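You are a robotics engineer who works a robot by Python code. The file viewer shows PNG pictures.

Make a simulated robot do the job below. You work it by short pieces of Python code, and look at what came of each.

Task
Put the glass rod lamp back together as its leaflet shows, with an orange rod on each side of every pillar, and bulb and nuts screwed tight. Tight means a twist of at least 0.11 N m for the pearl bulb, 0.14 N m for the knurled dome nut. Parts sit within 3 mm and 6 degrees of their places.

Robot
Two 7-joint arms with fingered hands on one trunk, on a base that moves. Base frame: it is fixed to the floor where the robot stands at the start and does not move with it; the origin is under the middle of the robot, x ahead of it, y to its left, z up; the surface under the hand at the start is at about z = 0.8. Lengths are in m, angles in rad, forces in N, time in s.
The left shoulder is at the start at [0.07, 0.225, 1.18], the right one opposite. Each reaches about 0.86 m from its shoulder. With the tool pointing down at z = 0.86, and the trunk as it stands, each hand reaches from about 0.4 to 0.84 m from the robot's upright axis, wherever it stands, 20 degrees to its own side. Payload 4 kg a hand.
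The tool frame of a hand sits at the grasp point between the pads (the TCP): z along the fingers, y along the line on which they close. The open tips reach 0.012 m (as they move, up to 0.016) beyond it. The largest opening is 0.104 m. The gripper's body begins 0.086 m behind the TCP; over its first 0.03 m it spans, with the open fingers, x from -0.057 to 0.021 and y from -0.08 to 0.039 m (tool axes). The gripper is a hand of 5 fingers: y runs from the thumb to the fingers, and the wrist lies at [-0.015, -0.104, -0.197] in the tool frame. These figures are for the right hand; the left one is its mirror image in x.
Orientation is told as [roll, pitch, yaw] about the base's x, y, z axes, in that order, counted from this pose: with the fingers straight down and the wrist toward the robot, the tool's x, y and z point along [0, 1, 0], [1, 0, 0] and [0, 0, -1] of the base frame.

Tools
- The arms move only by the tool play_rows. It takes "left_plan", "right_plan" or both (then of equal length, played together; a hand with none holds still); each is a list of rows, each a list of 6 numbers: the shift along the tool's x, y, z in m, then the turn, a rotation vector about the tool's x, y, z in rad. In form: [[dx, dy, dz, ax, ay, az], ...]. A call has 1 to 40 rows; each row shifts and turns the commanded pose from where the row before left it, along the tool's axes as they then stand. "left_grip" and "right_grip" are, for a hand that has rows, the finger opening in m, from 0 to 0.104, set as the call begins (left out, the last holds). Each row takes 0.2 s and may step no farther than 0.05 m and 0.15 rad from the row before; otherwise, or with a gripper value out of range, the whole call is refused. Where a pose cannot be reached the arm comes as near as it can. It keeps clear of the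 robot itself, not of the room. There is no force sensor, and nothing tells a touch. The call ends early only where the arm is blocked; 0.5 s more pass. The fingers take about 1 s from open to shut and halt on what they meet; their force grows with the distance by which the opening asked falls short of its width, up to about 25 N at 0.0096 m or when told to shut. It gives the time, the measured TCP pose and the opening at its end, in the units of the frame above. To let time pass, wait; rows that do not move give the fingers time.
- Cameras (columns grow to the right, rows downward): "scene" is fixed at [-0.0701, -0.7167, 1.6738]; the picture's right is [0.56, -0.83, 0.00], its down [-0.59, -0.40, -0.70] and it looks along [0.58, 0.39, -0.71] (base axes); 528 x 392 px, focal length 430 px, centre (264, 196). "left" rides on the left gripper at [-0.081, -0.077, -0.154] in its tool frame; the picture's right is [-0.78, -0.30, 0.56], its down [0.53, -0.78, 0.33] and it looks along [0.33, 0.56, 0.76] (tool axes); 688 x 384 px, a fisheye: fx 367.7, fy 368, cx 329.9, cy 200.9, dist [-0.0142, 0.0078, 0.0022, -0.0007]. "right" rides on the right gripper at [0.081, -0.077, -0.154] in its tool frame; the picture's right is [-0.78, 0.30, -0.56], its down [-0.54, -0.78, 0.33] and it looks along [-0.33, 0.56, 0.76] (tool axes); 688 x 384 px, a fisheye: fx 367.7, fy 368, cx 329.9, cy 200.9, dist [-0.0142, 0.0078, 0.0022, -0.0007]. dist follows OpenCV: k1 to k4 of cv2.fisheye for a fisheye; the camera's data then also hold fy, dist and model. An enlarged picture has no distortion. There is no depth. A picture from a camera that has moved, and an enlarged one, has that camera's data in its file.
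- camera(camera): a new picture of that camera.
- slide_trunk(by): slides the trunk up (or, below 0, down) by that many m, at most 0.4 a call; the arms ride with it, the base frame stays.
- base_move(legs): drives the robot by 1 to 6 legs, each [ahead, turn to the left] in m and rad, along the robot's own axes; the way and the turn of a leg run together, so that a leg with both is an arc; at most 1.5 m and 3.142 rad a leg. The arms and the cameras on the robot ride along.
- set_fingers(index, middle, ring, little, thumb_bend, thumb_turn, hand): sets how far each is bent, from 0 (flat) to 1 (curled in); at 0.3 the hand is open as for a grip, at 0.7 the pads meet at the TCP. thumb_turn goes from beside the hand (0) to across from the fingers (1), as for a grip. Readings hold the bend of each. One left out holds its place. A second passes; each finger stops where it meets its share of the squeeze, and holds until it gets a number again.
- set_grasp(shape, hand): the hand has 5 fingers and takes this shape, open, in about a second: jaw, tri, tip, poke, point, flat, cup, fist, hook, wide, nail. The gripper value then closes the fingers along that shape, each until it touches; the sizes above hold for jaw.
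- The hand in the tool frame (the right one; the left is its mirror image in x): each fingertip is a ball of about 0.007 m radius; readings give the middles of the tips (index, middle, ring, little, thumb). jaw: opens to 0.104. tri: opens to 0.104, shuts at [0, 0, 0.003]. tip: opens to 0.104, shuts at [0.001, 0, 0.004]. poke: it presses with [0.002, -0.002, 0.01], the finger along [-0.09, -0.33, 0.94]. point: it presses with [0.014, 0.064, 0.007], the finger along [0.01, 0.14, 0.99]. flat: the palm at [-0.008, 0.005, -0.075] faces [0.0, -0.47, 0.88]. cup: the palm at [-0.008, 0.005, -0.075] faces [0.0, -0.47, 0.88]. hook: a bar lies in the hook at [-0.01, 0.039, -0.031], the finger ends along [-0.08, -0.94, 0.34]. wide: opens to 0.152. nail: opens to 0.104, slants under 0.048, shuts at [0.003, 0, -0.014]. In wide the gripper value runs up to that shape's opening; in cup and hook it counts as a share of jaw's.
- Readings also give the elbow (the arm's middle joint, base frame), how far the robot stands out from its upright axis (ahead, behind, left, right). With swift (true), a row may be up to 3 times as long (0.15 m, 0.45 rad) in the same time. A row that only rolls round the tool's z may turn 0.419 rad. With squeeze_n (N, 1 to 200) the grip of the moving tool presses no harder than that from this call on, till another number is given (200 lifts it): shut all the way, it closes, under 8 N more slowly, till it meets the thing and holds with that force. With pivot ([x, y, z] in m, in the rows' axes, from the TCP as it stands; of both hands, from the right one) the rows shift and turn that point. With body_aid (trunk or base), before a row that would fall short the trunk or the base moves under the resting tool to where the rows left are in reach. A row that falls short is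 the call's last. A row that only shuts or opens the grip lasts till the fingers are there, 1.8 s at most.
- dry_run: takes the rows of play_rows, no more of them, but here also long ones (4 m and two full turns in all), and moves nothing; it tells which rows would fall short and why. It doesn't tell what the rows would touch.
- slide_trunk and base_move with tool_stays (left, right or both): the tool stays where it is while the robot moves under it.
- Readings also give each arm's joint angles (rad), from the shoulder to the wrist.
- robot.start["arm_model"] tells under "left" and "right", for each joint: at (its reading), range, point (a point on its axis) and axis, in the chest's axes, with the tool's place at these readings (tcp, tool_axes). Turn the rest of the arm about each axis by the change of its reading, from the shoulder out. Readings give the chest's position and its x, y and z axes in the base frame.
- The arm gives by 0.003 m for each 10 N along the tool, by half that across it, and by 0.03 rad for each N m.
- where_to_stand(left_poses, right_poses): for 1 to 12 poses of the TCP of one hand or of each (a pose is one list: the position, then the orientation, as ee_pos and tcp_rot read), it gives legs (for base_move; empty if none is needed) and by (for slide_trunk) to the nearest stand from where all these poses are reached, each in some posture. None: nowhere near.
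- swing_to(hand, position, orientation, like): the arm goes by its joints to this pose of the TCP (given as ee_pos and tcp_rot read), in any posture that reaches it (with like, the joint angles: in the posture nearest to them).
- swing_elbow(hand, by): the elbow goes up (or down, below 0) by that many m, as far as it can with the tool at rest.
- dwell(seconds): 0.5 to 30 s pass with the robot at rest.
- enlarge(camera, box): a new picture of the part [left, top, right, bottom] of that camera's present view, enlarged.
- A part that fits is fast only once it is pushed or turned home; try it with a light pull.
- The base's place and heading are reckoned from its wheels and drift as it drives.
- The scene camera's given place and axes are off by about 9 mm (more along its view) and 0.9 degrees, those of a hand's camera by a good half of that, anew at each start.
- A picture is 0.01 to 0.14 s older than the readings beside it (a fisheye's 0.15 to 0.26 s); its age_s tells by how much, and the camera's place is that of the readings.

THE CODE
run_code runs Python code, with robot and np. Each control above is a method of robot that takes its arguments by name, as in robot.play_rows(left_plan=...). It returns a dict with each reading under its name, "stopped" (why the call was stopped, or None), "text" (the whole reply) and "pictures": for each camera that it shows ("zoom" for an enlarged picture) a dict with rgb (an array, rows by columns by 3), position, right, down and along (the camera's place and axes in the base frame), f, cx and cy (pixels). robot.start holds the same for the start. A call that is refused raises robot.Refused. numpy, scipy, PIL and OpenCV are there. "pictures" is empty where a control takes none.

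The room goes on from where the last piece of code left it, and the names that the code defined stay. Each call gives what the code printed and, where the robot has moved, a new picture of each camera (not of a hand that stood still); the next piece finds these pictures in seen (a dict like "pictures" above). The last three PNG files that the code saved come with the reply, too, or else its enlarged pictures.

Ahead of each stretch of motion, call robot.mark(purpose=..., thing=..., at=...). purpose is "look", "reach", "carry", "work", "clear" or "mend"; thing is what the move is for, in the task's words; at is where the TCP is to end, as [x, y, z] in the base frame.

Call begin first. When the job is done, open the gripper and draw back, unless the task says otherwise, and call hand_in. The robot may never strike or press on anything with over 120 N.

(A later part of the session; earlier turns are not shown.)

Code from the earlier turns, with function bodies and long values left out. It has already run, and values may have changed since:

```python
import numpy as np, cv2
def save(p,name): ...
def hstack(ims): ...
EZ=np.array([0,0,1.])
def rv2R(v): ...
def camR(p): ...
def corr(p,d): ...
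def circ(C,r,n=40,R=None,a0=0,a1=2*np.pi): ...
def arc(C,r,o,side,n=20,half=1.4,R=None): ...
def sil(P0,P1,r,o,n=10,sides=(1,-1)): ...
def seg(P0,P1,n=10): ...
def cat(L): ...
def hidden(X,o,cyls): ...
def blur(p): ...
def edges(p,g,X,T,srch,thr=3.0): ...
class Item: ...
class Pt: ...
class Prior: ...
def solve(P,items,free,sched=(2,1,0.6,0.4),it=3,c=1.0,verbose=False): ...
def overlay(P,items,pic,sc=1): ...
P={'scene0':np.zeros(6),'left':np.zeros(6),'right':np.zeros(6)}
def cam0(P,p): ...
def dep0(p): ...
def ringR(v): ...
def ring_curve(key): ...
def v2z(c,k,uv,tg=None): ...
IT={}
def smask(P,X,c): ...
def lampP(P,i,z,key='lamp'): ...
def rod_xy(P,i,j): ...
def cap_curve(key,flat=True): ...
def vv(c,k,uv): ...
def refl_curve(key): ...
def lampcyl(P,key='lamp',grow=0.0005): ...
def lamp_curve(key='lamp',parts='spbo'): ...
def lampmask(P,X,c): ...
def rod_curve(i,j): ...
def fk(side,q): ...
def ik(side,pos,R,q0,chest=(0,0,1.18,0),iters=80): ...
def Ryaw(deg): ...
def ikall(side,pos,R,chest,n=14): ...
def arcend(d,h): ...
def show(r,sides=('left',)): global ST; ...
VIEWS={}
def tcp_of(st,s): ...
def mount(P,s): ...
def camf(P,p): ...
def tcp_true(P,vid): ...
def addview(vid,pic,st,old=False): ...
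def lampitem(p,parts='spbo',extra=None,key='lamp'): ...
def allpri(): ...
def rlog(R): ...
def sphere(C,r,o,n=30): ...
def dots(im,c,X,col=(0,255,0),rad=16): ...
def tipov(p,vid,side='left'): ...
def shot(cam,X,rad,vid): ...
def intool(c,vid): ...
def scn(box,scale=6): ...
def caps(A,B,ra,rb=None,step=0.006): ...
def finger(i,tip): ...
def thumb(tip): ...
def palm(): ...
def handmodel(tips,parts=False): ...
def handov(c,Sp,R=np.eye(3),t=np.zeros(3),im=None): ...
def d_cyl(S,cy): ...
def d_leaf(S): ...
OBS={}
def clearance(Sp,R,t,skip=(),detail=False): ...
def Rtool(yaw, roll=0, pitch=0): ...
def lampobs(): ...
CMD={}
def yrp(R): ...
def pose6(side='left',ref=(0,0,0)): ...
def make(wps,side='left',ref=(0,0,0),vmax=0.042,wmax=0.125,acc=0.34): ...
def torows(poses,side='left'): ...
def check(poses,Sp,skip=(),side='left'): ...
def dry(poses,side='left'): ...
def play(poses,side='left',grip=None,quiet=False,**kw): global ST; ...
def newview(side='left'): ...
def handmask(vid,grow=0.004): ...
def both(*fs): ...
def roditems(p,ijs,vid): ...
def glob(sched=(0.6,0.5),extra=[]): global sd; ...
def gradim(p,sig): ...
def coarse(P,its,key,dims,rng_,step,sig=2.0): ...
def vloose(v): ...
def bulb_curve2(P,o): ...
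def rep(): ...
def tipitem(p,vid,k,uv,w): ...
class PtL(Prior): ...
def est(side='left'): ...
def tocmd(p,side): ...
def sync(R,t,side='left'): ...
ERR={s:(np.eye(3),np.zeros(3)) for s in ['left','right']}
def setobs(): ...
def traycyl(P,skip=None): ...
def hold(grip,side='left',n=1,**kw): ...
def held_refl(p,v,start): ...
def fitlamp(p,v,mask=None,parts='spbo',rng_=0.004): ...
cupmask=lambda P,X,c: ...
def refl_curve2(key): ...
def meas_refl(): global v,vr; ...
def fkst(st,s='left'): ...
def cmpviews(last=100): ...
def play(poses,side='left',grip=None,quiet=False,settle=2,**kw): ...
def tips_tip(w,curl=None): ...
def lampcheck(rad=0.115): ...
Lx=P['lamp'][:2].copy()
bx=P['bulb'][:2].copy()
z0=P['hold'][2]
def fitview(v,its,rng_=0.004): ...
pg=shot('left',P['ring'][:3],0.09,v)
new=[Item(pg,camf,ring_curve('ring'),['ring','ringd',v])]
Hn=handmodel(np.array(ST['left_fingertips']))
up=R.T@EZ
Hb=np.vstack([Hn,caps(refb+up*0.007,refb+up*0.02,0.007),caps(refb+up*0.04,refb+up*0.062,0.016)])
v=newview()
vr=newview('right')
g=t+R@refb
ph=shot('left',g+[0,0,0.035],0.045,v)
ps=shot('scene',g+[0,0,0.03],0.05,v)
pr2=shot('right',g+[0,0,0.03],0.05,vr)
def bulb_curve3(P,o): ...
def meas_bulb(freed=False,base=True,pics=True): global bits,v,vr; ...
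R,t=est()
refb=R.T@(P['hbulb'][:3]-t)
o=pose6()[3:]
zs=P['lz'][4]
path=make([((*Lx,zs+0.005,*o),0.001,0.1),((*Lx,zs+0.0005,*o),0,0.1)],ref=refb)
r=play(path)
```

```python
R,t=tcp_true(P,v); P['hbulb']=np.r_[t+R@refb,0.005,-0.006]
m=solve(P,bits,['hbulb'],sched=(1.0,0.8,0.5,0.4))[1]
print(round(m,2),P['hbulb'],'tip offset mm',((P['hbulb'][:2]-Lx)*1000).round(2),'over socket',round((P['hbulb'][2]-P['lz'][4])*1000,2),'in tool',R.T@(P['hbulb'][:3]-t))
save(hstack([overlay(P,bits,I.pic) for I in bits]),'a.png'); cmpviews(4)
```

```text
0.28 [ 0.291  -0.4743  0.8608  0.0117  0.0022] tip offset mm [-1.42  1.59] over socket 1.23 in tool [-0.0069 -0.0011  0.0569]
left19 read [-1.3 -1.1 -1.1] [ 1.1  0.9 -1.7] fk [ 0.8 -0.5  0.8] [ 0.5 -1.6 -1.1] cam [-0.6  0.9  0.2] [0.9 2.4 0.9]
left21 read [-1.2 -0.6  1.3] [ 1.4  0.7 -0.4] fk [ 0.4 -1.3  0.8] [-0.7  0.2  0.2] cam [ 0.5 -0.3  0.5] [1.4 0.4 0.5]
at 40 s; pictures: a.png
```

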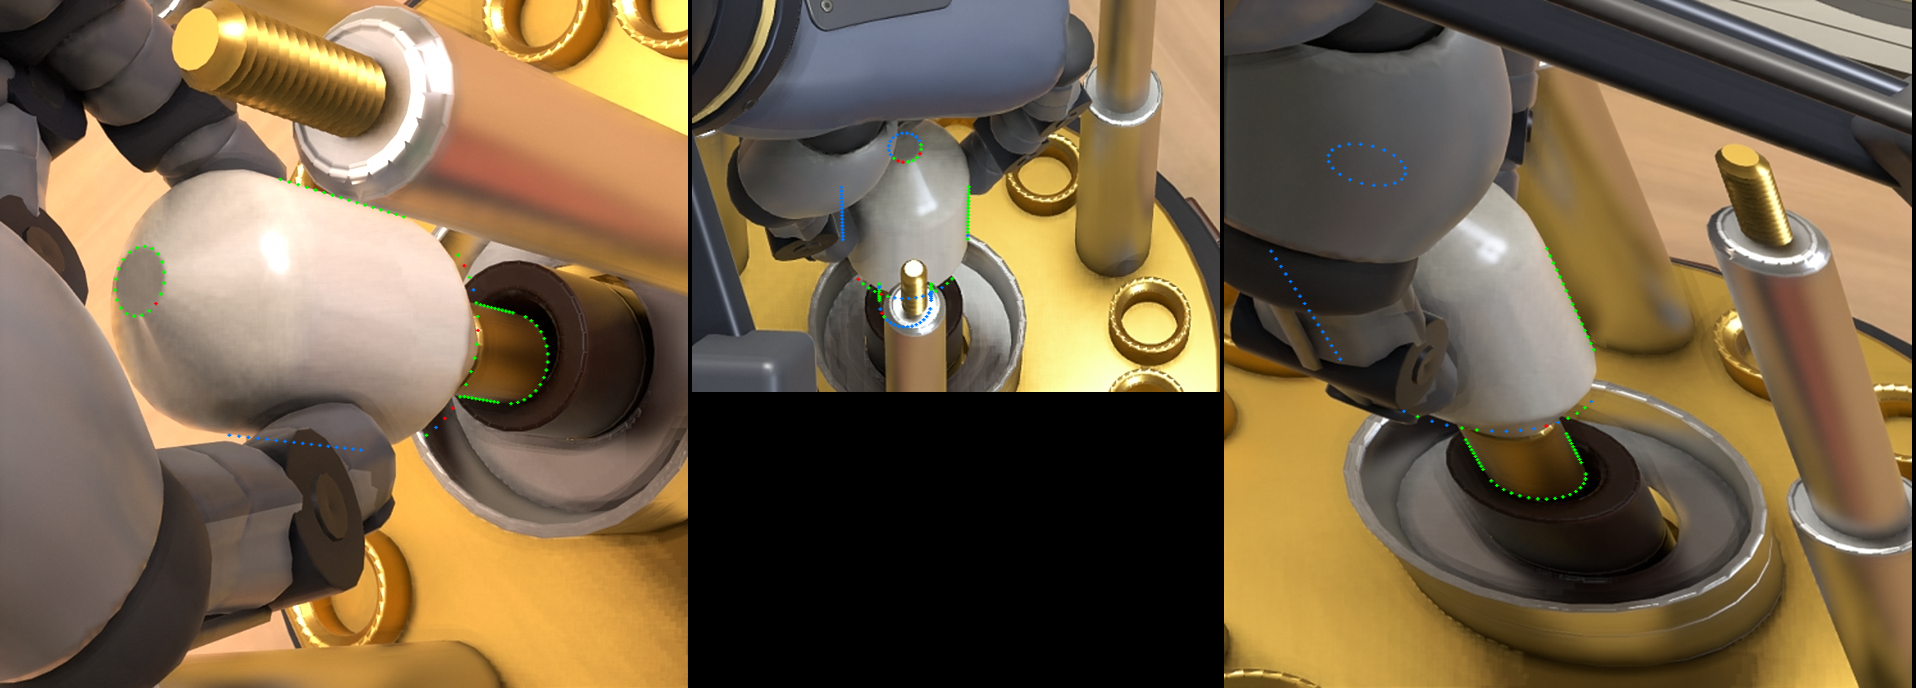

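```python
ERRH=[]
_sync0=sync
def sync(R,t,side='left'):
    _sync0(R,t,side); ERRH.append((CMD[side][1].copy(),ERR[side][1].copy(),rlog(ERR[side][0])))
sync(*tcp_true(P,v)); R,t=est(); refb=R.T@(P['hbulb'][:3]-t); o=pose6()[3:]
tx=Lx+0.25*(P['hbulb'][:2]-Lx)
path=make([((*tx,zs+0.001,*o),0.0003,0.04),((*tx,zs-0.005,*o),0,0.06)],ref=refb); print(len(path))
r=play(path)
def bulb_curve3(P,o):
    v=P['hbulb']; C=v[:3]; R=rv2R([v[3],v[4],0]); z=R[:,2]; rb,rB,h1,h3,rt=P['hbd']
    return cat([sil(C+z*0.001,C+z*0.011,rb,o,10),arc(C,rb,o,'near',16,1.4,R),sil(C+z*0.037,C+z*0.062,rB,o,16),circ(C+z*h3,rt,30,R)])
def meas_bulb(pics=True,guess=None):
    global v,vr,bits
    v=newview(); vr=newview('right'); R,t=est(); g=t+R@refb; Lx=P['lamp'][:2]
    pl=shot('left',(*Lx,0.87),0.095,v); ph=shot('left',g+[0,0,0.035],0.045,v); ps=shot('scene',g+[0,0,0.04],0.05,v); pr=shot('right',(*Lx,0.9),0.11,vr); pr2=shot('right',g+[0,0,0.04],0.05,vr)
    cm=lambda P,X,c:~hidden(X,c['position'],[(*Lx,0.031,0.82,0.853),(*Lx,0.018,g[2]+0.02,g[2]+0.075),(*Lx,0.009,g[2],g[2]+0.03)])
    il,m,n=fitlamp(pl,v,both(handmask(v),cm)); ir,m2_,n2=fitlamp(pr,vr,both(handmask(v),cm)); print('lamp fits',round(m,2),n,round(m2_,2),n2); IT[v]=[il,ir]
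    R,t=tcp_true(P,v); P['hbulb'][:3]=t+R@refb if guess is None else guess
    bm=lambda P,X,c:(X[:,2]>P['lz'][4]+0.001)
    bits=[Item(p,camf,bulb_curve3,['hbulb','hbd'],mask=both(handmask(v,0.0005),lampmask,bm)) for p in (ph,ps,pr2)]
    h0=P['hbulb'].copy(); hp=[Prior(lambda P:(P['hbulb']-h0)/[0.002,0.002,0.003,0.03,0.03],['hbulb'])]
    m=solve(P,bits+hp,['hbulb'],sched=(1.5,1.0,0.7,0.4))[1]
    print(round(m,2),P['hbulb'],'tip offset mm',((P['hbulb'][:2]-Lx)*1000).round(2),'over socket',round((P['hbulb'][2]-P['lz'][4])*1000,2),'in tool',R.T@(P['hbulb'][:3]-t),'tcp-plan',((t-est()[1])*1000).round(1))
    if pics: save(hstack([overlay(P,bits,p) for p in (ph,ps,pr2)]),'a.png')
meas_bulb()
```

```text
4
t 41.8 stopped None chest [0.0521, -0.0292, 1.2748]
  left [0.2923, -0.4781, 0.9122] [  8.14   0.17 -29.74] w 0.0281 tip bend [0.61, 1.0, 1.0, 1.0, 0.58, 1.0] q [1.484, -0.028, -1.995, 1.489, -2.124, 1.593, -1.016] elb [0.4248, -0.2728, 1.2372]
  read-plan mm [-0.2 -1.   0.3] mrad [ 1.4  0.7 -2.4]
lamp fits 0.29 299 0.27 236
0.24 [ 0.292  -0.4764  0.8542  0.0196 -0.002 ] tip offset mm [-0.42 -0.49] over socket -5.35 in tool [-0.0065 -0.0012  0.0568] tcp-plan [-0.1 -1.3 -0.5]
at 42 s; pictures: scene, left, a.png
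```

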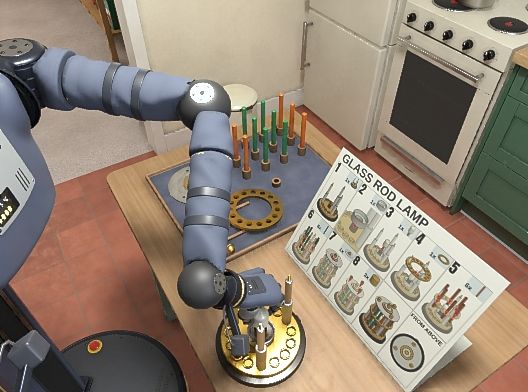

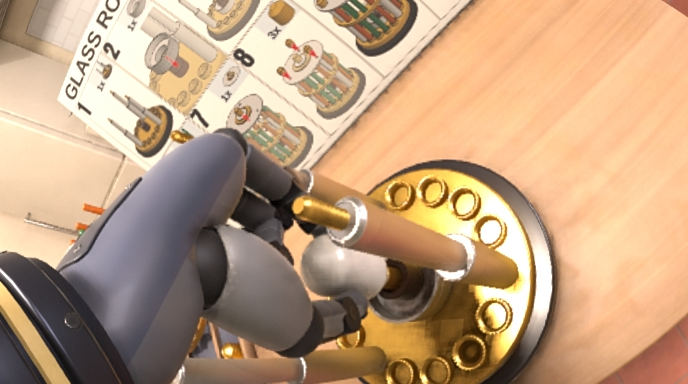

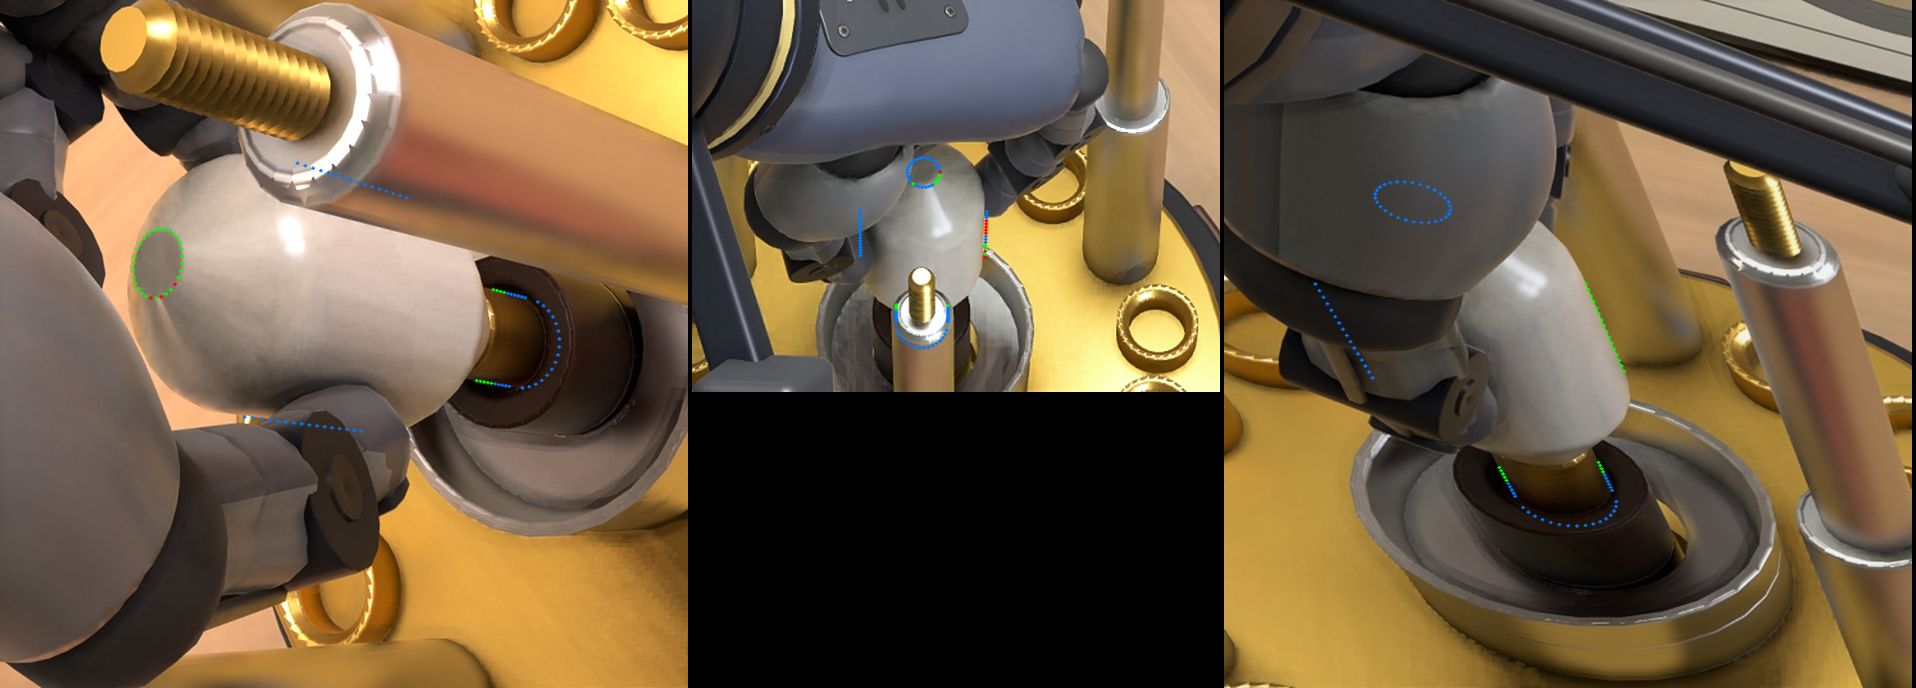

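```python
sync(*tcp_true(P,v)); R,t=est(); o=pose6()[3:]
refg=R.T@(P['hbulb'][:3]+rv2R([*P['hbulb'][3:],0])@[0,0,0.054]-t); print('grip centre in tool',refg,pose6(ref=refg))
refb=R.T@(P['hbulb'][:3]-t)
g=pose6(ref=refg)
path=make([((*(Lx+0.3*(g[:2]-Lx)),g[2]-0.006,*o),0,0.06)],ref=refg)
r=play(path); meas_bulb()
```

```text
grip centre in tool [ 0.0001 -0.0009  0.0032] [  0.2919  -0.4774   0.9082 -29.6047   8.0482  -0.0861]
t 42.9 stopped None chest [0.0522, -0.0291, 1.2748]
  left [0.2912, -0.4762, 0.9086] [  8.08  -0.06 -29.62] w 0.0285 tip bend [0.6, 1.0, 1.0, 1.0, 0.58, 1.0] q [1.477, -0.03, -2.002, 1.487, -2.131, 1.593, -1.007] elb [0.4211, -0.2742, 1.2363]
  read-plan mm [-1.5  1.1  3.2] mrad [-0.8 -2.4 -0.5]
lamp fits 0.29 297 0.3 221
0.66 [ 0.2889 -0.4756  0.8513  0.0028  0.0413] tip offset mm [-3.5   0.31] over socket -8.32 in tool [-0.0086 -0.0032  0.0558] tcp-plan [-0.7  0.9  2.4]
at 43 s; pictures: scene, left, a.png
```

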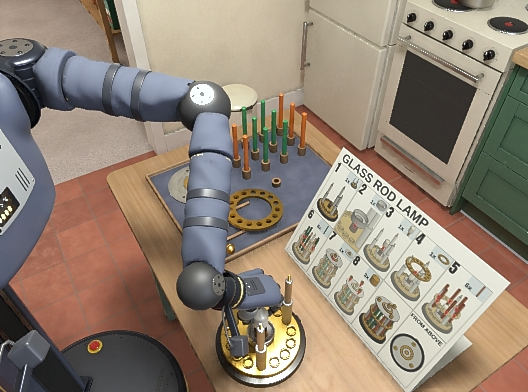

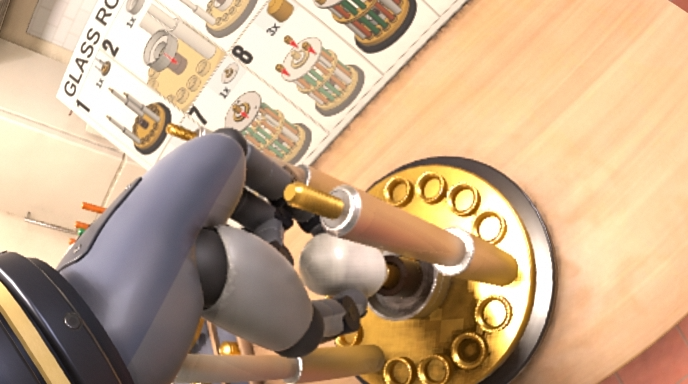

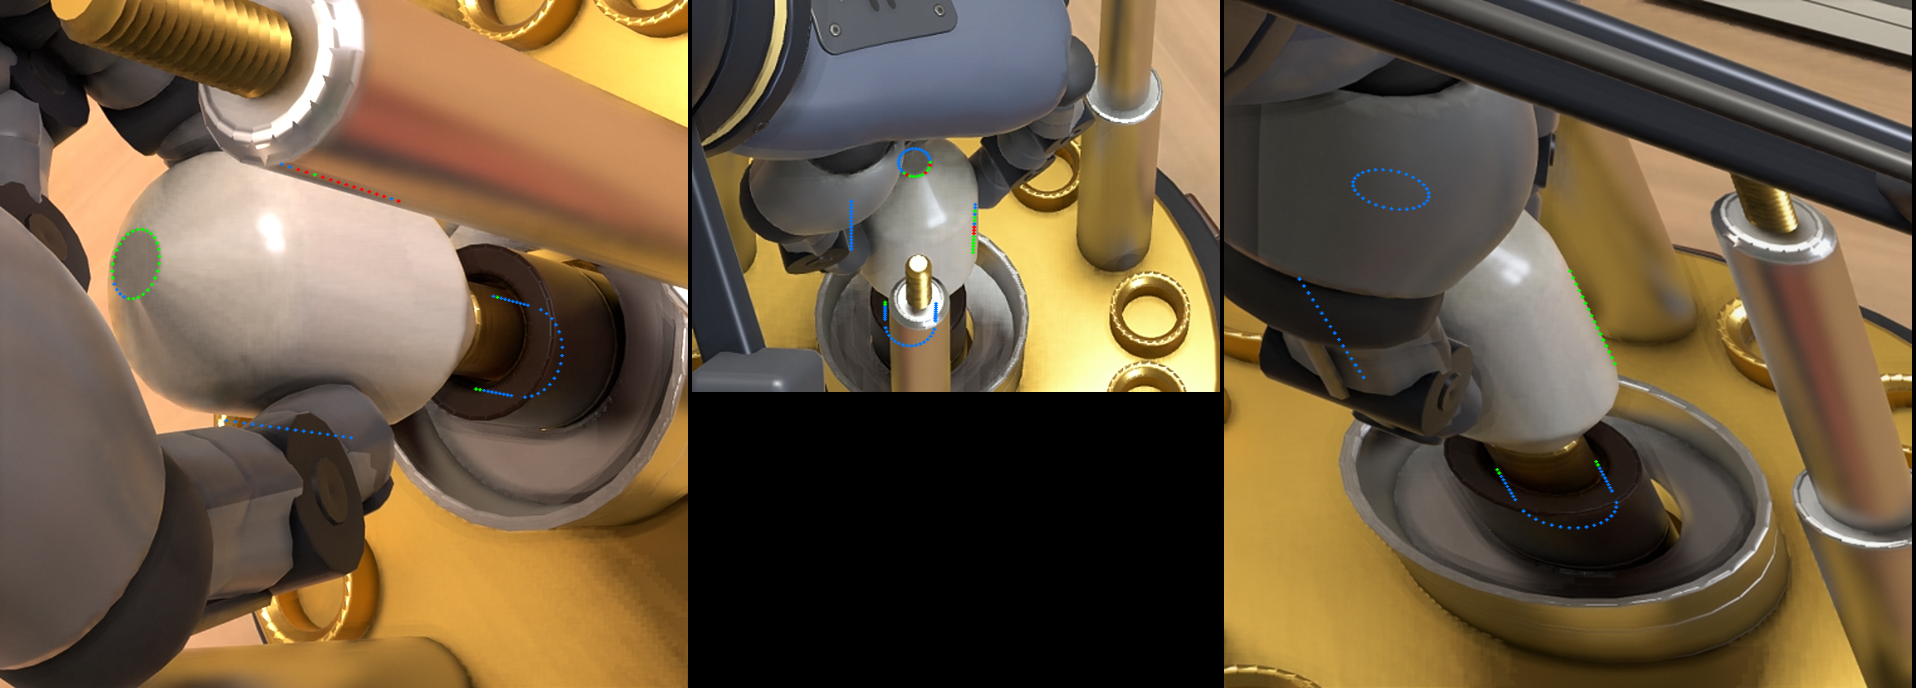

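```python
h0=np.r_[Lx,P['hbulb'][2],0,0]; P['hbulb']=h0.copy()
m=solve(P,bits+[Prior(lambda P:(P['hbulb']-h0)/[0.0002,0.0002,0.003,0.01,0.01],['hbulb'])],['hbulb'],sched=(1.5,1.0,0.7,0.4))[1]; print(m,P['hbulb'],(P['hbulb'][2]-zs)*1000)
g=pose6(ref=refg); print(g)
Hn=handmodel(np.array(ST['left_fingertips']))
for y1 in (-130,-150,-170):
    path=make([((*Lx,g[2]-0.001,y1,8,0),0,1)],ref=refg,wmax=0.14); check(path,Hn); dry(path)
ch=np.r_[ST['chest position'],np.radians(-59.6)]
q=np.array(ST['left_joint angles'])
for y in range(-30,-181,-15):
    Rr=Rtool(y,8); q,e,el=ik('left',np.r_[Lx,0.905],Rr,q,ch); print(y,q.round(2),round(e,4),el.round(2))
q=np.array(ST['left_joint angles'])
for y in range(-30,61,15):
    Rr=Rtool(y,8); q,e,el=ik('left',np.r_[Lx,0.905],Rr,q,ch); print(y,q.round(2),round(e,4),el.round(2))
```

```text
0.2855770338806563 [ 0.2925 -0.4759  0.8509 -0.0031  0.0005] -8.72865641860965
[  0.2922  -0.4763   0.9022 -29.6047   8.0482  -0.0861]
rows 15 min clearance mm 5.0 pil0 row 7
every row is in reach
left fingertips at the last pose, as now bent (base frame): [[0.279, -0.49, 0.901], [0.293, -0.473, 0.965], [0.305, -0.482, 0.973], [0.314, -0.488, 0.981], [0.305, -0.46, 0.903]]
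rows 18 min clearance mm 5.0 pil0 row 7
every row is in reach
left fingertips at the last pose, as now bent (base frame): [[0.274, -0.485, 0.902], [0.294, -0.474, 0.966], [0.302, -0.486, 0.974], [0.308, -0.495, 0.981], [0.31, -0.466, 0.904]]
rows 20 min clearance mm 5.0 pil0 row 7
left hand would fall short: row 18 (row 18: joint 3, 5 at its end (1 is at the shoulder); short by 0.002 m and 0.07 rad; another posture of the arm reaches the last pose; with body_aid the robot looks for a place from which the rows are in reach)
left fingertips at the last pose, as now bent (base frame): [[0.272, -0.478, 0.902], [0.294, -0.475, 0.966], [0.297, -0.489, 0.974], [0.3, -0.5, 0.982], [0.312, -0.472, 0.904]]
-30 [ 1.47 -0.03 -2.01  1.49 -2.14  1.58 -1.01] 0.0 [ 0.42 -0.27  1.23]
-45 [ 1.51  0.03 -2.05  1.6  -2.23  1.45 -1.15] 0.0 [ 0.44 -0.26  1.25]
-60 [ 1.55  0.09 -2.1   1.7  -2.33  1.3  -1.29] 0.0 [ 0.46 -0.25  1.26]
-75 [ 1.59  0.15 -2.14  1.76 -2.42  1.12 -1.45] 0.0 [ 0.48 -0.24  1.27]
-90 [ 1.62  0.21 -2.19  1.79 -2.48  0.91 -1.62] 0.0 [ 0.49 -0.23  1.28]
-105 [ 1.66  0.25 -2.24  1.78 -2.5   0.68 -1.82] 0.0 [ 0.5  -0.22  1.29]
-120 [ 1.72  0.24 -2.33  1.75 -2.47  0.41 -2.02] 0.0 [ 0.5  -0.22  1.31]
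-135 [ 1.81  0.17 -2.48  1.68 -2.4   0.1  -2.19] 0.0 [ 0.48 -0.23  1.34]
-150 [ 1.81  0.14 -2.54  1.59 -2.83 -0.15 -1.94] 0.0399 [ 0.47 -0.24  1.34]
-165 [ 1.79  0.12 -2.54  1.46 -2.83 -0.4  -1.91] 0.0246 [ 0.48 -0.24  1.33]
-180 [ 1.76  0.13 -2.54  1.44 -2.83 -0.51 -2.35] 0.0503 [ 0.47 -0.24  1.32]
-30 [ 1.47 -0.03 -2.01  1.49 -2.14  1.58 -1.01] 0.0 [ 0.42 -0.27  1.23]
-15 [ 1.43 -0.08 -1.96  1.36 -2.05  1.7  -0.88] 0.0 [ 0.41 -0.28  1.22]
0 [ 1.39 -0.12 -1.91  1.21 -1.96  1.79 -0.75] 0.0 [ 0.39 -0.28  1.21]
15 [ 1.35 -0.17 -1.85  1.06 -1.89  1.87 -0.62] 0.0 [ 0.38 -0.28  1.2 ]
30 [ 1.32 -0.21 -1.8   0.9  -1.82  1.92 -0.49] 0.0 [ 0.36 -0.28  1.19]
45 [ 1.29 -0.24 -1.74  0.75 -1.76  1.96 -0.35] 0.0 [ 0.35 -0.29  1.19]
60 [ 1.28 -0.26 -1.69  0.61 -1.68  1.98 -0.19] 0.0 [ 0.34 -0.29  1.18]
at 43 s; pictures: scene
```

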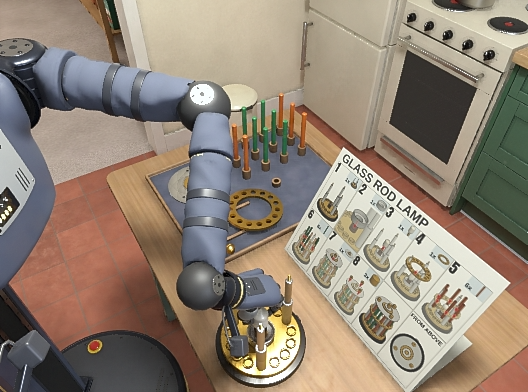

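```python
robot.mark(purpose='work',thing='pearl bulb',at=[*map(float,Lx),0.905])
path=make([((*Lx,g[2]-0.0005,-120,8.5,0),0,1)],ref=refg,wmax=0.11); check(path,Hn)
r=play(path)
def bulb_z(zg,pics=True):
    global v,vr,bits
    v=newview(); vr=newview('right'); Lx=P['lamp'][:2]; g=np.r_[Lx,zg]
    pl=shot('left',(*Lx,0.87),0.095,v); ph=shot('left',g+[0,0,0.045],0.045,v); ps=shot('scene',g+[0,0,0.04],0.05,v); pr=shot('right',(*Lx,0.9),0.11,vr); pr2=shot('right',g+[0,0,0.04],0.05,vr)
    cm=lambda P,X,c:~hidden(X,c['position'],[(*Lx,0.031,0.82,0.853),(*Lx,0.018,g[2]+0.02,g[2]+0.075),(*Lx,0.009,g[2],g[2]+0.03)])
    il,m,n=fitlamp(pl,v,both(handmask(v),cm)); ir,m2_,n2=fitlamp(pr,vr,both(handmask(v),cm)); print('lamp fits',round(m,2),n,round(m2_,2),n2); IT[v]=[il,ir]
    R,t=tcp_true(P,v); h0=np.r_[g,0,0]; P['hbulb']=h0.copy()
    bm=lambda P,X,c:(X[:,2]>P['lz'][4]+0.001)
    bits=[Item(p,camf,bulb_curve3,['hbulb','hbd'],mask=both(handmask(v,0.0005),lampmask,bm)) for p in (ph,ps,pr2)]
    coarse(P,bits[:1],'hbulb',[2],0.004,0.0002)
    m=solve(P,bits+[Prior(lambda P:(P['hbulb']-h0)/[0.0002,0.0002,0.003,0.01,0.01],['hbulb'])],['hbulb'],sched=(1.0,0.7,0.4))[1]
    print(round(m,2),P['hbulb'],'depth mm',round((P['hbulb'][2]-P['lz'][4])*1000,2),'tcp-plan',((t-est()[1])*1000).round(1),'grip ctr',(t+R@refg).round(4))
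    if pics: save(hstack([overlay(P,bits,p) for p in (ph,ps,pr2)]),'a.png')
bulb_z(P['hbulb'][2]); lampcheck();
```

```text
rows 17 min clearance mm 5.2 pil0 row 8
t 46.9 stopped None chest [0.0525, -0.0288, 1.2802]
  left [0.2901, -0.4761, 0.9076] [   8.48   -0.17 -120.38] w 0.0272 tip bend [0.6, 1.0, 1.0, 1.0, 0.58, 1.0] q [1.602, 0.325, -2.176, 1.745, -2.391, 0.515, -2.25] elb [0.5196, -0.2026, 1.279]
  read-plan mm [-1.3  0.2  2.7] mrad [-2.4  1.8 -6.6]
lamp fits 0.26 329 0.27 266
0.22 [ 0.2924 -0.4759  0.8503 -0.0006 -0.0005] depth mm -9.27 tcp-plan [0.3 0.8 2.1] grip ctr [ 0.2927 -0.4751  0.9038]
lamp shift mm/mrad [0.12 0.08 0.18] med 0.26
at 47 s; pictures: scene, left, a.png
```

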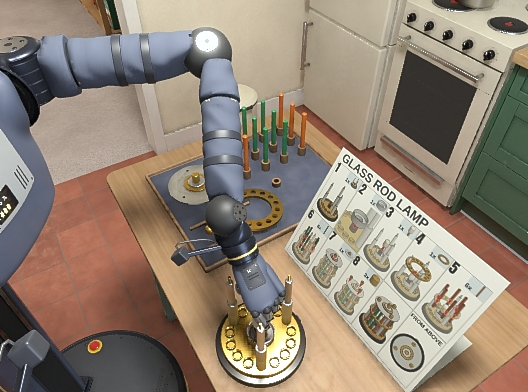

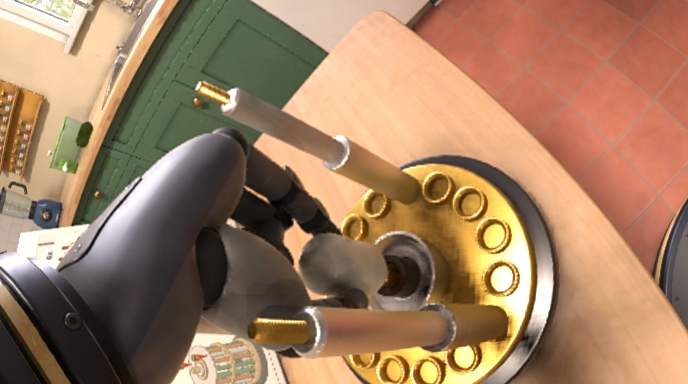

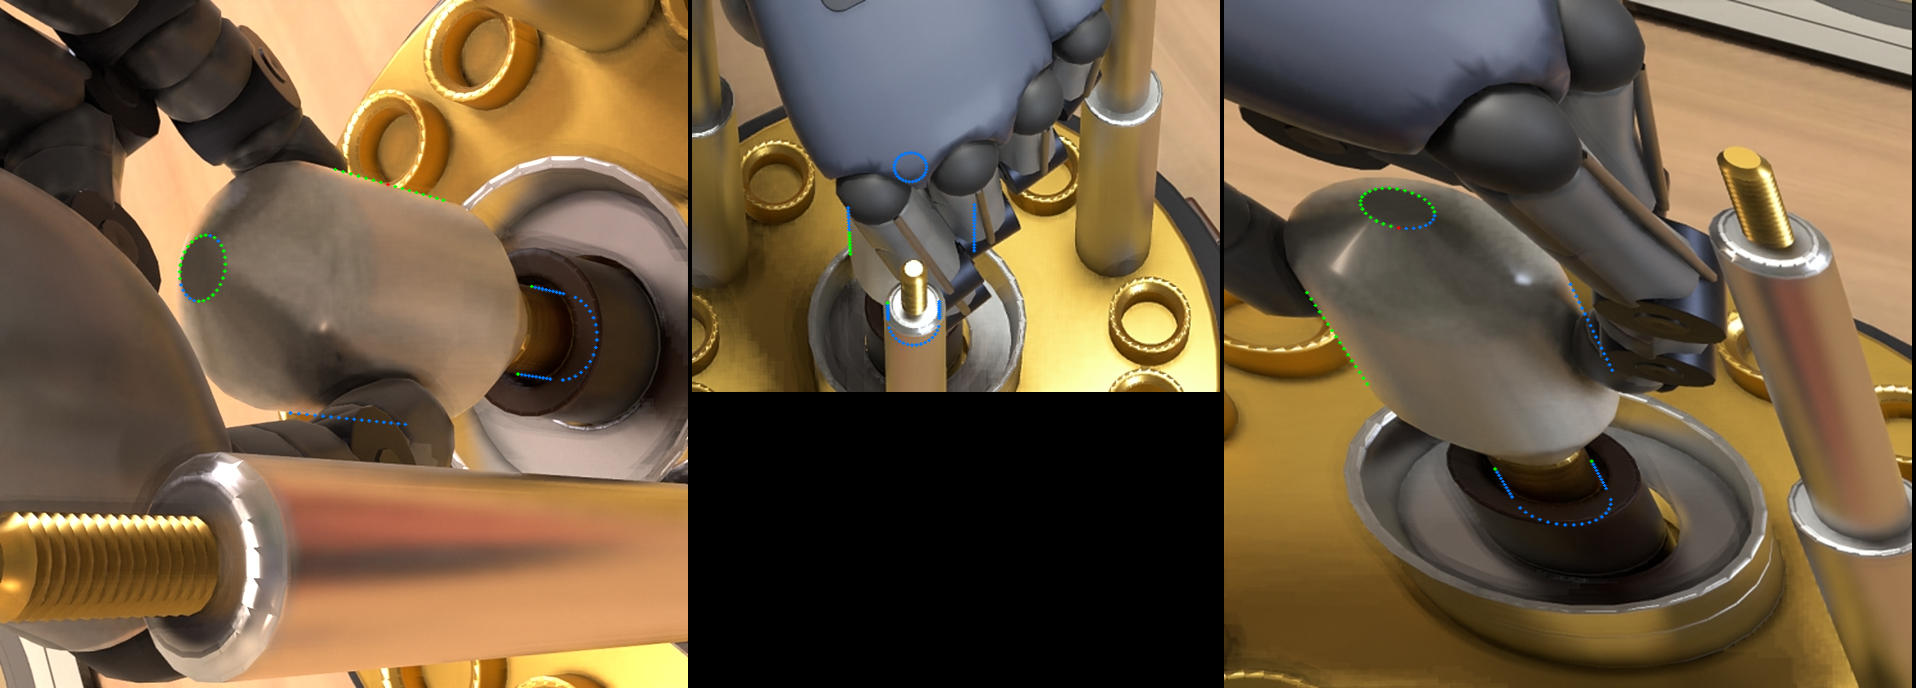

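```python
BZ=[(0,0.8509),(90,P['hbulb'][2])]
ERR['left']=(ERR['left'][0],ERR['left'][1]+np.array([0.0002,0.0006,0]))
def bstroke(y0=30,y1=-120,sq=8,hg=0.059,dz=0.0015,ptry=False):
    zb=P['hbulb'][2]
    hold(0.043,settle=0,quiet=True)
    Ho=handmodel(np.array(ST['left_fingertips']))
    path=make([((*Lx,zb+hg,y0,8.5,0),0,1)],ref=refg,wmax=0.145,acc=0.4); check(path,Ho)
    if ptry: dry(path)
    play(path,settle=0,quiet=True)
    hold(0.0,squeeze_n=sq,settle=0,quiet=True); print('gripped',ST['left_gripper_width'],ST['left_fingertips'][0],ST['left_fingertips'][4],ST['left_joint angles'])
    path=make([((*Lx,zb+hg-dz,y1,8.5,0),0,1)],ref=refg,wmax=0.125)
    play(path)
    bulb_z(zb-0.001*(y0-y1)/150); BZ.append((BZ[-1][0]+y0-y1,P['hbulb'][2])); print([(a,round((z-zs)*1000,2)) for a,z in BZ])
    lampcheck()
bstroke(ptry=True)
```

```text
rows 20 min clearance mm 4.0 pil0 row 6
every row is in reach
left fingertips at the last pose, as now bent (base frame): [[0.318, -0.46, 0.91], [0.288, -0.475, 0.963], [0.279, -0.464, 0.974], [0.273, -0.456, 0.981], [0.267, -0.489, 0.911]]
gripped 0.026 [-0.0009, 0.0187, 0.0038] [0.0004, -0.0226, 0.003] [1.243, -0.185, -1.628, 0.92, -2.004, 2.019, -0.513]
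t 59.8 stopped None chest [0.052, -0.0299, 1.2792]
  left [0.2929, -0.4772, 0.9111] [   8.42   -0.46 -120.44] w 0.0258 tip bend [0.59, 1.0, 1.0, 1.0, 0.61, 1.0] q [1.583, 0.354, -2.133, 1.758, -2.361, 0.539, -2.313] elb [0.5261, -0.1977, 1.2729]
  read-plan mm [ 1.5 -0.9  0.2] mrad [-6.2  5.2 -7.6]
lamp fits 0.27 336 0.28 270
0.16 [ 0.2925 -0.4758  0.8491 -0.0004 -0.0015] depth mm -10.47 tcp-plan [1.4 1.1 0.9] grip ctr [ 0.2938 -0.4747  0.9087]
[(0, np.float64(-8.68)), (90, np.float64(-9.27)), (240, np.float64(-10.47))]
lamp shift mm/mrad [0.11 0.1  0.18] med 0.25
at 60 s; pictures: scene, left, a.png
```

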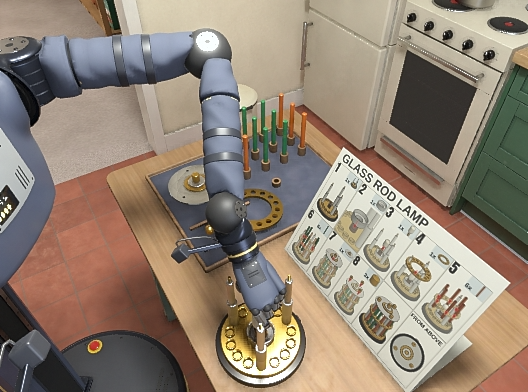

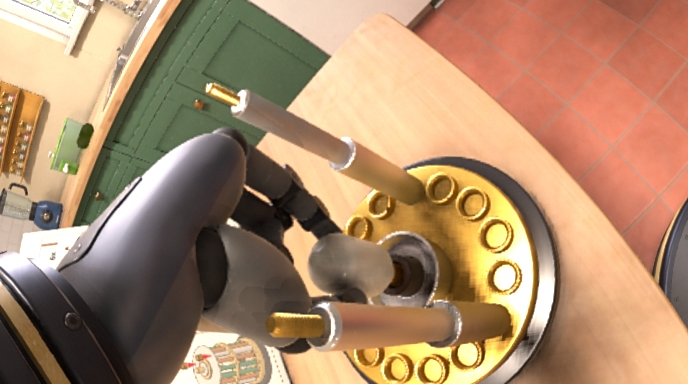

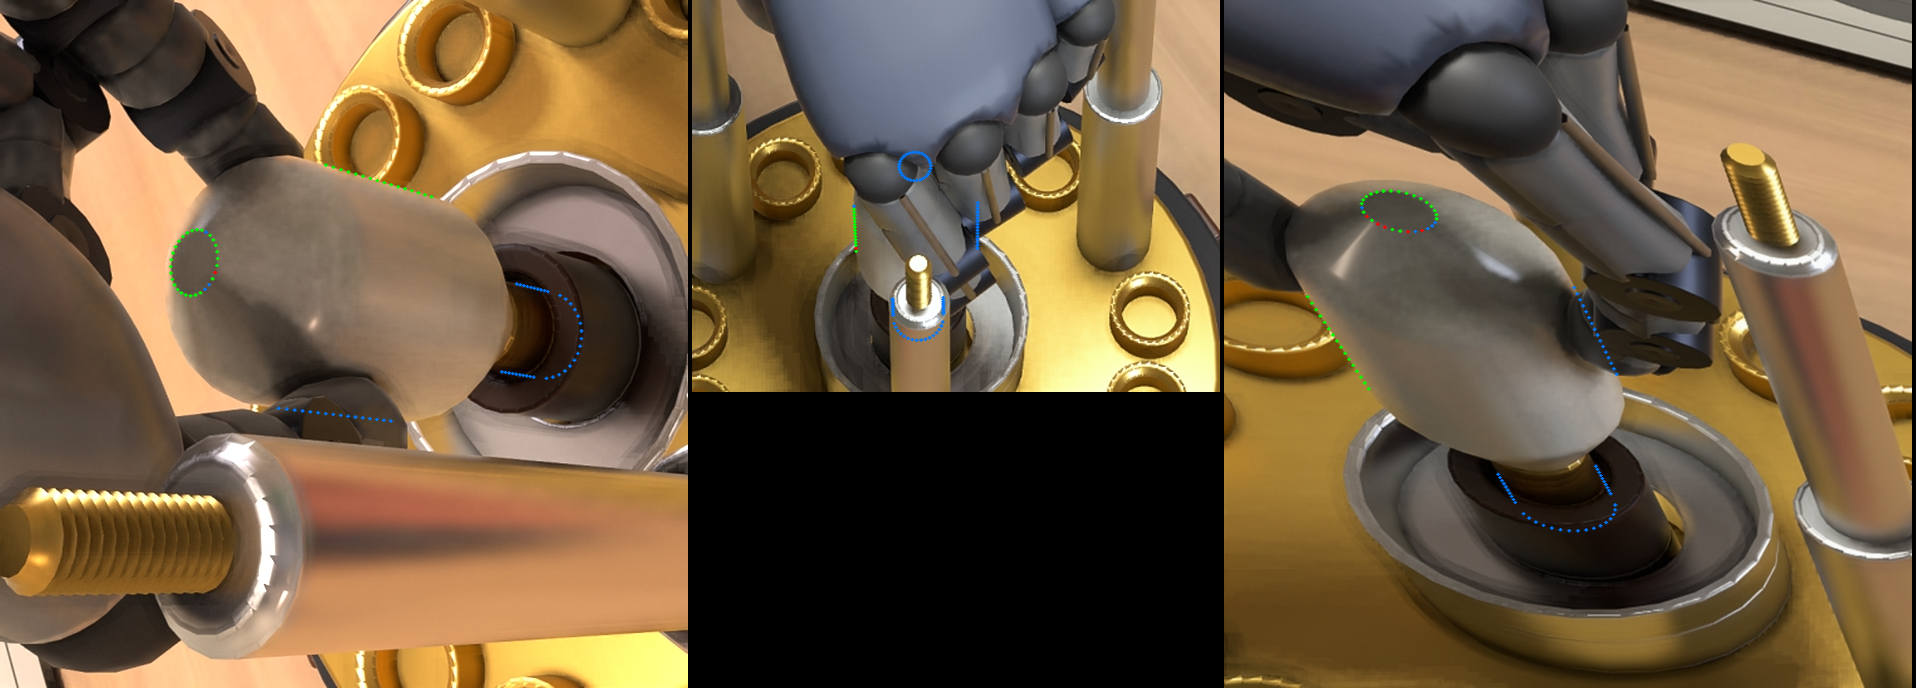

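```python
for k in range(3):
    bstroke(y0=20,dz=0.0013)
    adv=BZ[-2][1]-BZ[-1][1]
    if adv<0.00075 or ST.get('stopped') or abs(P['lamp2']-P['lamp'])[:2].max()>0.001 or abs(P['lamp2'][2]-P['lamp'][2])>0.01: break
```

```text
rows 19 min clearance mm 4.0 pil0 row 6
gripped 0.0248 [-0.0004, 0.0195, 0.0046] [0.0005, -0.022, 0.0031] [1.23, -0.161, -1.627, 1.009, -2.1, 2.012, -0.641]
t 72.1 stopped None chest [0.0517, -0.03, 1.276]
  left [0.2902, -0.4754, 0.9112] [   8.59   -0.34 -120.09] w 0.0238 tip bend [0.59, 1.0, 1.0, 1.0, 0.61, 1.0] q [1.573, 0.363, -2.11, 1.766, -2.36, 0.562, -2.325] elb [0.5265, -0.1977, 1.2676]
  read-plan mm [-1.2  0.9  1.3] mrad [-6.   1.6 -1.6]
lamp fits 0.34 327 0.25 267
0.46 [ 0.2923 -0.4759  0.8478 -0.0034  0.0001] depth mm -11.74 tcp-plan [0.3 1.5 0.6] grip ctr [ 0.2927 -0.4744  0.9074]
[(0, np.float64(-8.68)), (90, np.float64(-9.27)), (240, np.float64(-10.47)), (380, np.float64(-11.74))]
lamp shift mm/mrad [0.11 0.1  0.  ] med 0.23
rows 19 min clearance mm 3.3 pil0 row 6
gripped 0.0253 [0.0003, 0.0179, 0.0035] [-0.0003, -0.0233, 0.0032] [1.213, -0.157, -1.606, 1.011, -2.128, 2.016, -0.642]
t 84.3 stopped None chest [0.0535, -0.031, 1.2811]
  left [0.2916, -0.4771, 0.9088] [   8.88   -0.23 -120.09] w 0.0248 tip bend [0.59, 1.0, 1.0, 1.0, 0.59, 1.0] q [1.557, 0.354, -2.115, 1.752, -2.388, 0.564, -2.309] elb [0.5277, -0.1987, 1.2665]
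  read-plan mm [ 0.2 -0.8  0.1] mrad [-6.8 -3.8 -1.6]
lamp fits 0.26 332 0.27 267
0.31 [ 0.2923 -0.4759  0.847  -0.0031  0.0003] depth mm -12.56 tcp-plan [0.3 0.9 0.4] grip ctr [ 0.2927 -0.475   0.9059]
[(0, np.float64(-8.68)), (90, np.float64(-9.27)), (240, np.float64(-10.47)), (380, np.float64(-11.74)), (520, np.float64(-12.56))]
lamp shift mm/mrad [0.09 0.12 0.1 ] med 0.25
rows 19 min clearance mm 4.0 pil0 row 6
gripped 0.0295 [-0.0014, 0.0199, 0.0029] [-0.0002, -0.0224, 0.002] [1.213, -0.166, -1.614, 0.997, -2.126, 2.014, -0.642]
t 96.7 stopped None chest [0.0532, -0.0293, 1.2747]
  left [0.2912, -0.4763, 0.9085] [   8.54   -0.29 -120.26] w 0.029 tip bend [0.6, 1.0, 1.0, 1.0, 0.59, 1.0] q [1.573, 0.356, -2.119, 1.758, -2.361, 0.553, -2.32] elb [0.528, -0.196, 1.2655]
  read-plan mm [-0.2  0.   0.6] mrad [-4.6  2.  -4.6]
lamp fits 0.24 327 0.25 265
0.22 [ 0.2924 -0.476   0.8459 -0.003  -0.0012] depth mm -13.72 tcp-plan [0.5 0.8 0.3] grip ctr [ 0.2929 -0.4751  0.905 ]
[(0, np.float64(-8.68)), (90, np.float64(-9.27)), (240, np.float64(-10.47)), (380, np.float64(-11.74)), (520, np.float64(-12.56)), (660, np.float64(-13.72))]
lamp shift mm/mrad [ 0.05  0.13 -0.1 ] med 0.24
at 97 s; pictures: scene, left, a.png
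```

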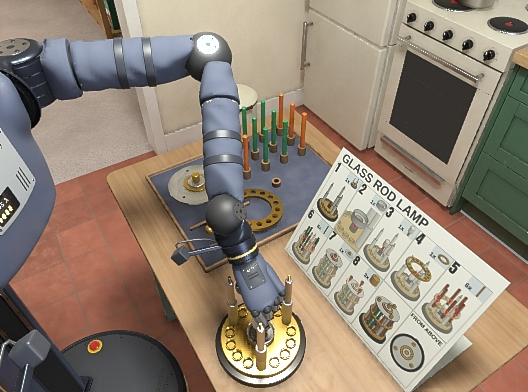

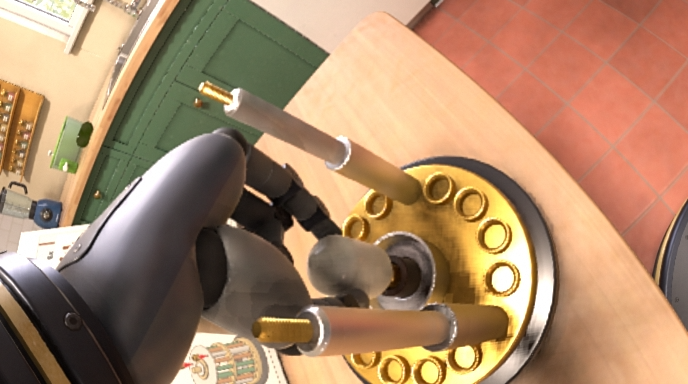

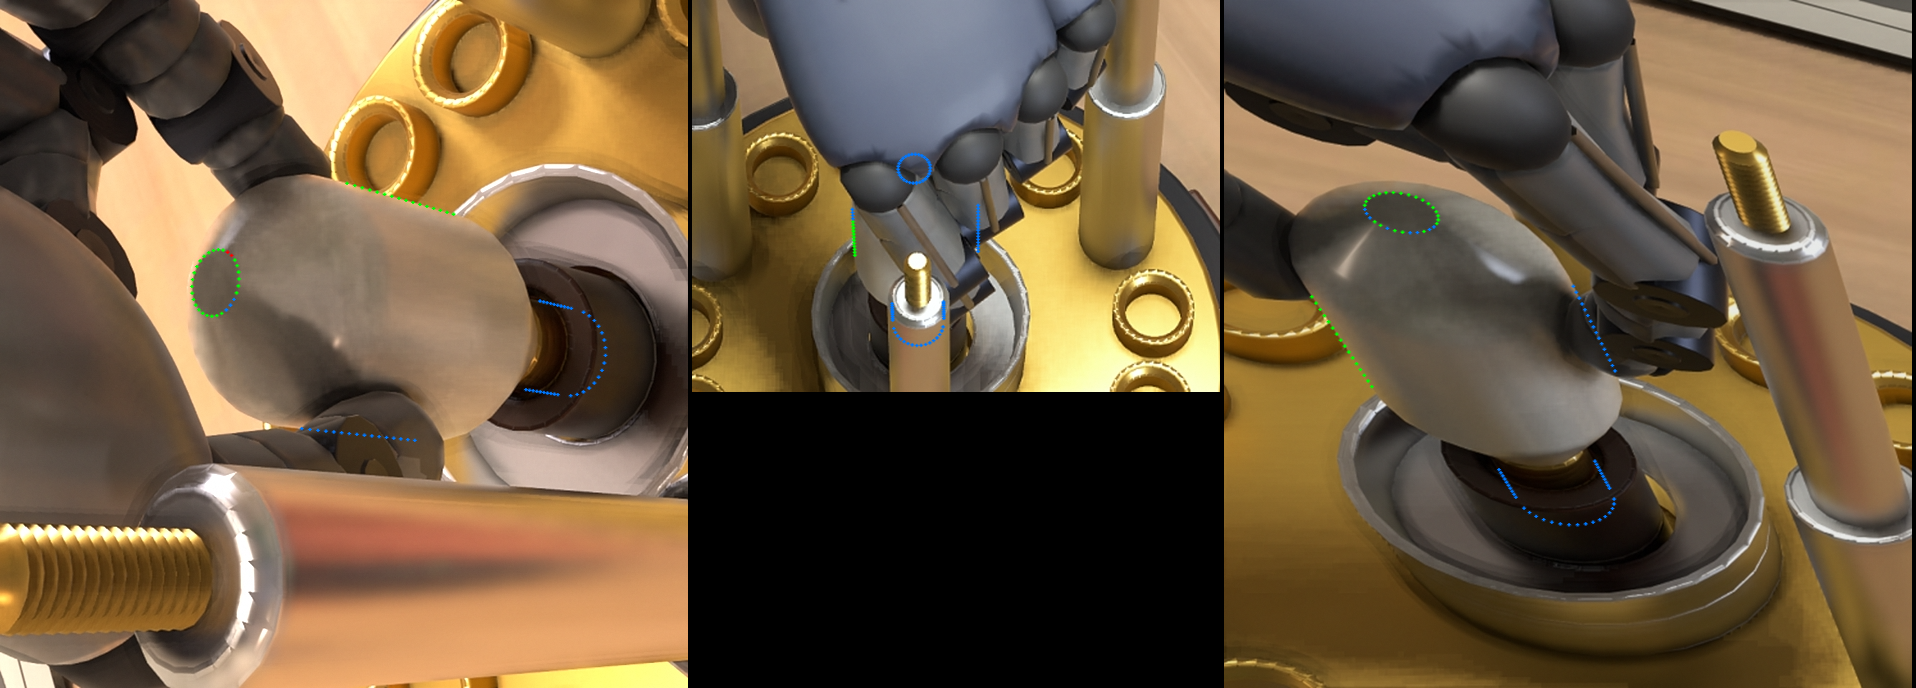

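```python
bstroke(y0=10,dz=0.001)
print(ST['left_fingertips'])
```

```text
rows 18 min clearance mm 4.8 pil0 row 6
gripped 0.0281 [-0.0008, 0.0188, 0.0024] [0.0003, -0.0217, 0.0026] [1.22, -0.129, -1.642, 1.103, -2.18, 1.988, -0.745]
t 108.7 stopped None chest [0.0534, -0.0301, 1.2818]
  left [0.2914, -0.4763, 0.9087] [   8.77   -0.34 -120.55] w 0.0269 tip bend [0.6, 1.0, 1.0, 1.0, 0.6, 1.0] q [1.58, 0.34, -2.152, 1.752, -2.403, 0.532, -2.269] elb [0.5244, -0.2023, 1.2732]
  read-plan mm [-0.   0.   1.7] mrad [-7.5 -1.  -9.6]
lamp fits 0.24 330 0.27 266
0.28 [ 0.2924 -0.476   0.8449 -0.0031 -0.    ] depth mm -14.73 tcp-plan [0.6 1.4 1.2] grip ctr [ 0.293  -0.4745  0.9051]
[(0, np.float64(-8.68)), (90, np.float64(-9.27)), (240, np.float64(-10.47)), (380, np.float64(-11.74)), (520, np.float64(-12.56)), (660, np.float64(-13.72)), (790, np.float64(-14.73))]
lamp shift mm/mrad [ 0.05  0.12 -0.45] med 0.25
[[-0.0002, 0.0201, 0.0035], [0.0082, -0.0016, -0.059], [0.0256, -0.0041, -0.0656], [0.0373, -0.0047, -0.0698], [0.0018, -0.0204, 0.0026]]
at 109 s; pictures: scene, a.png
```

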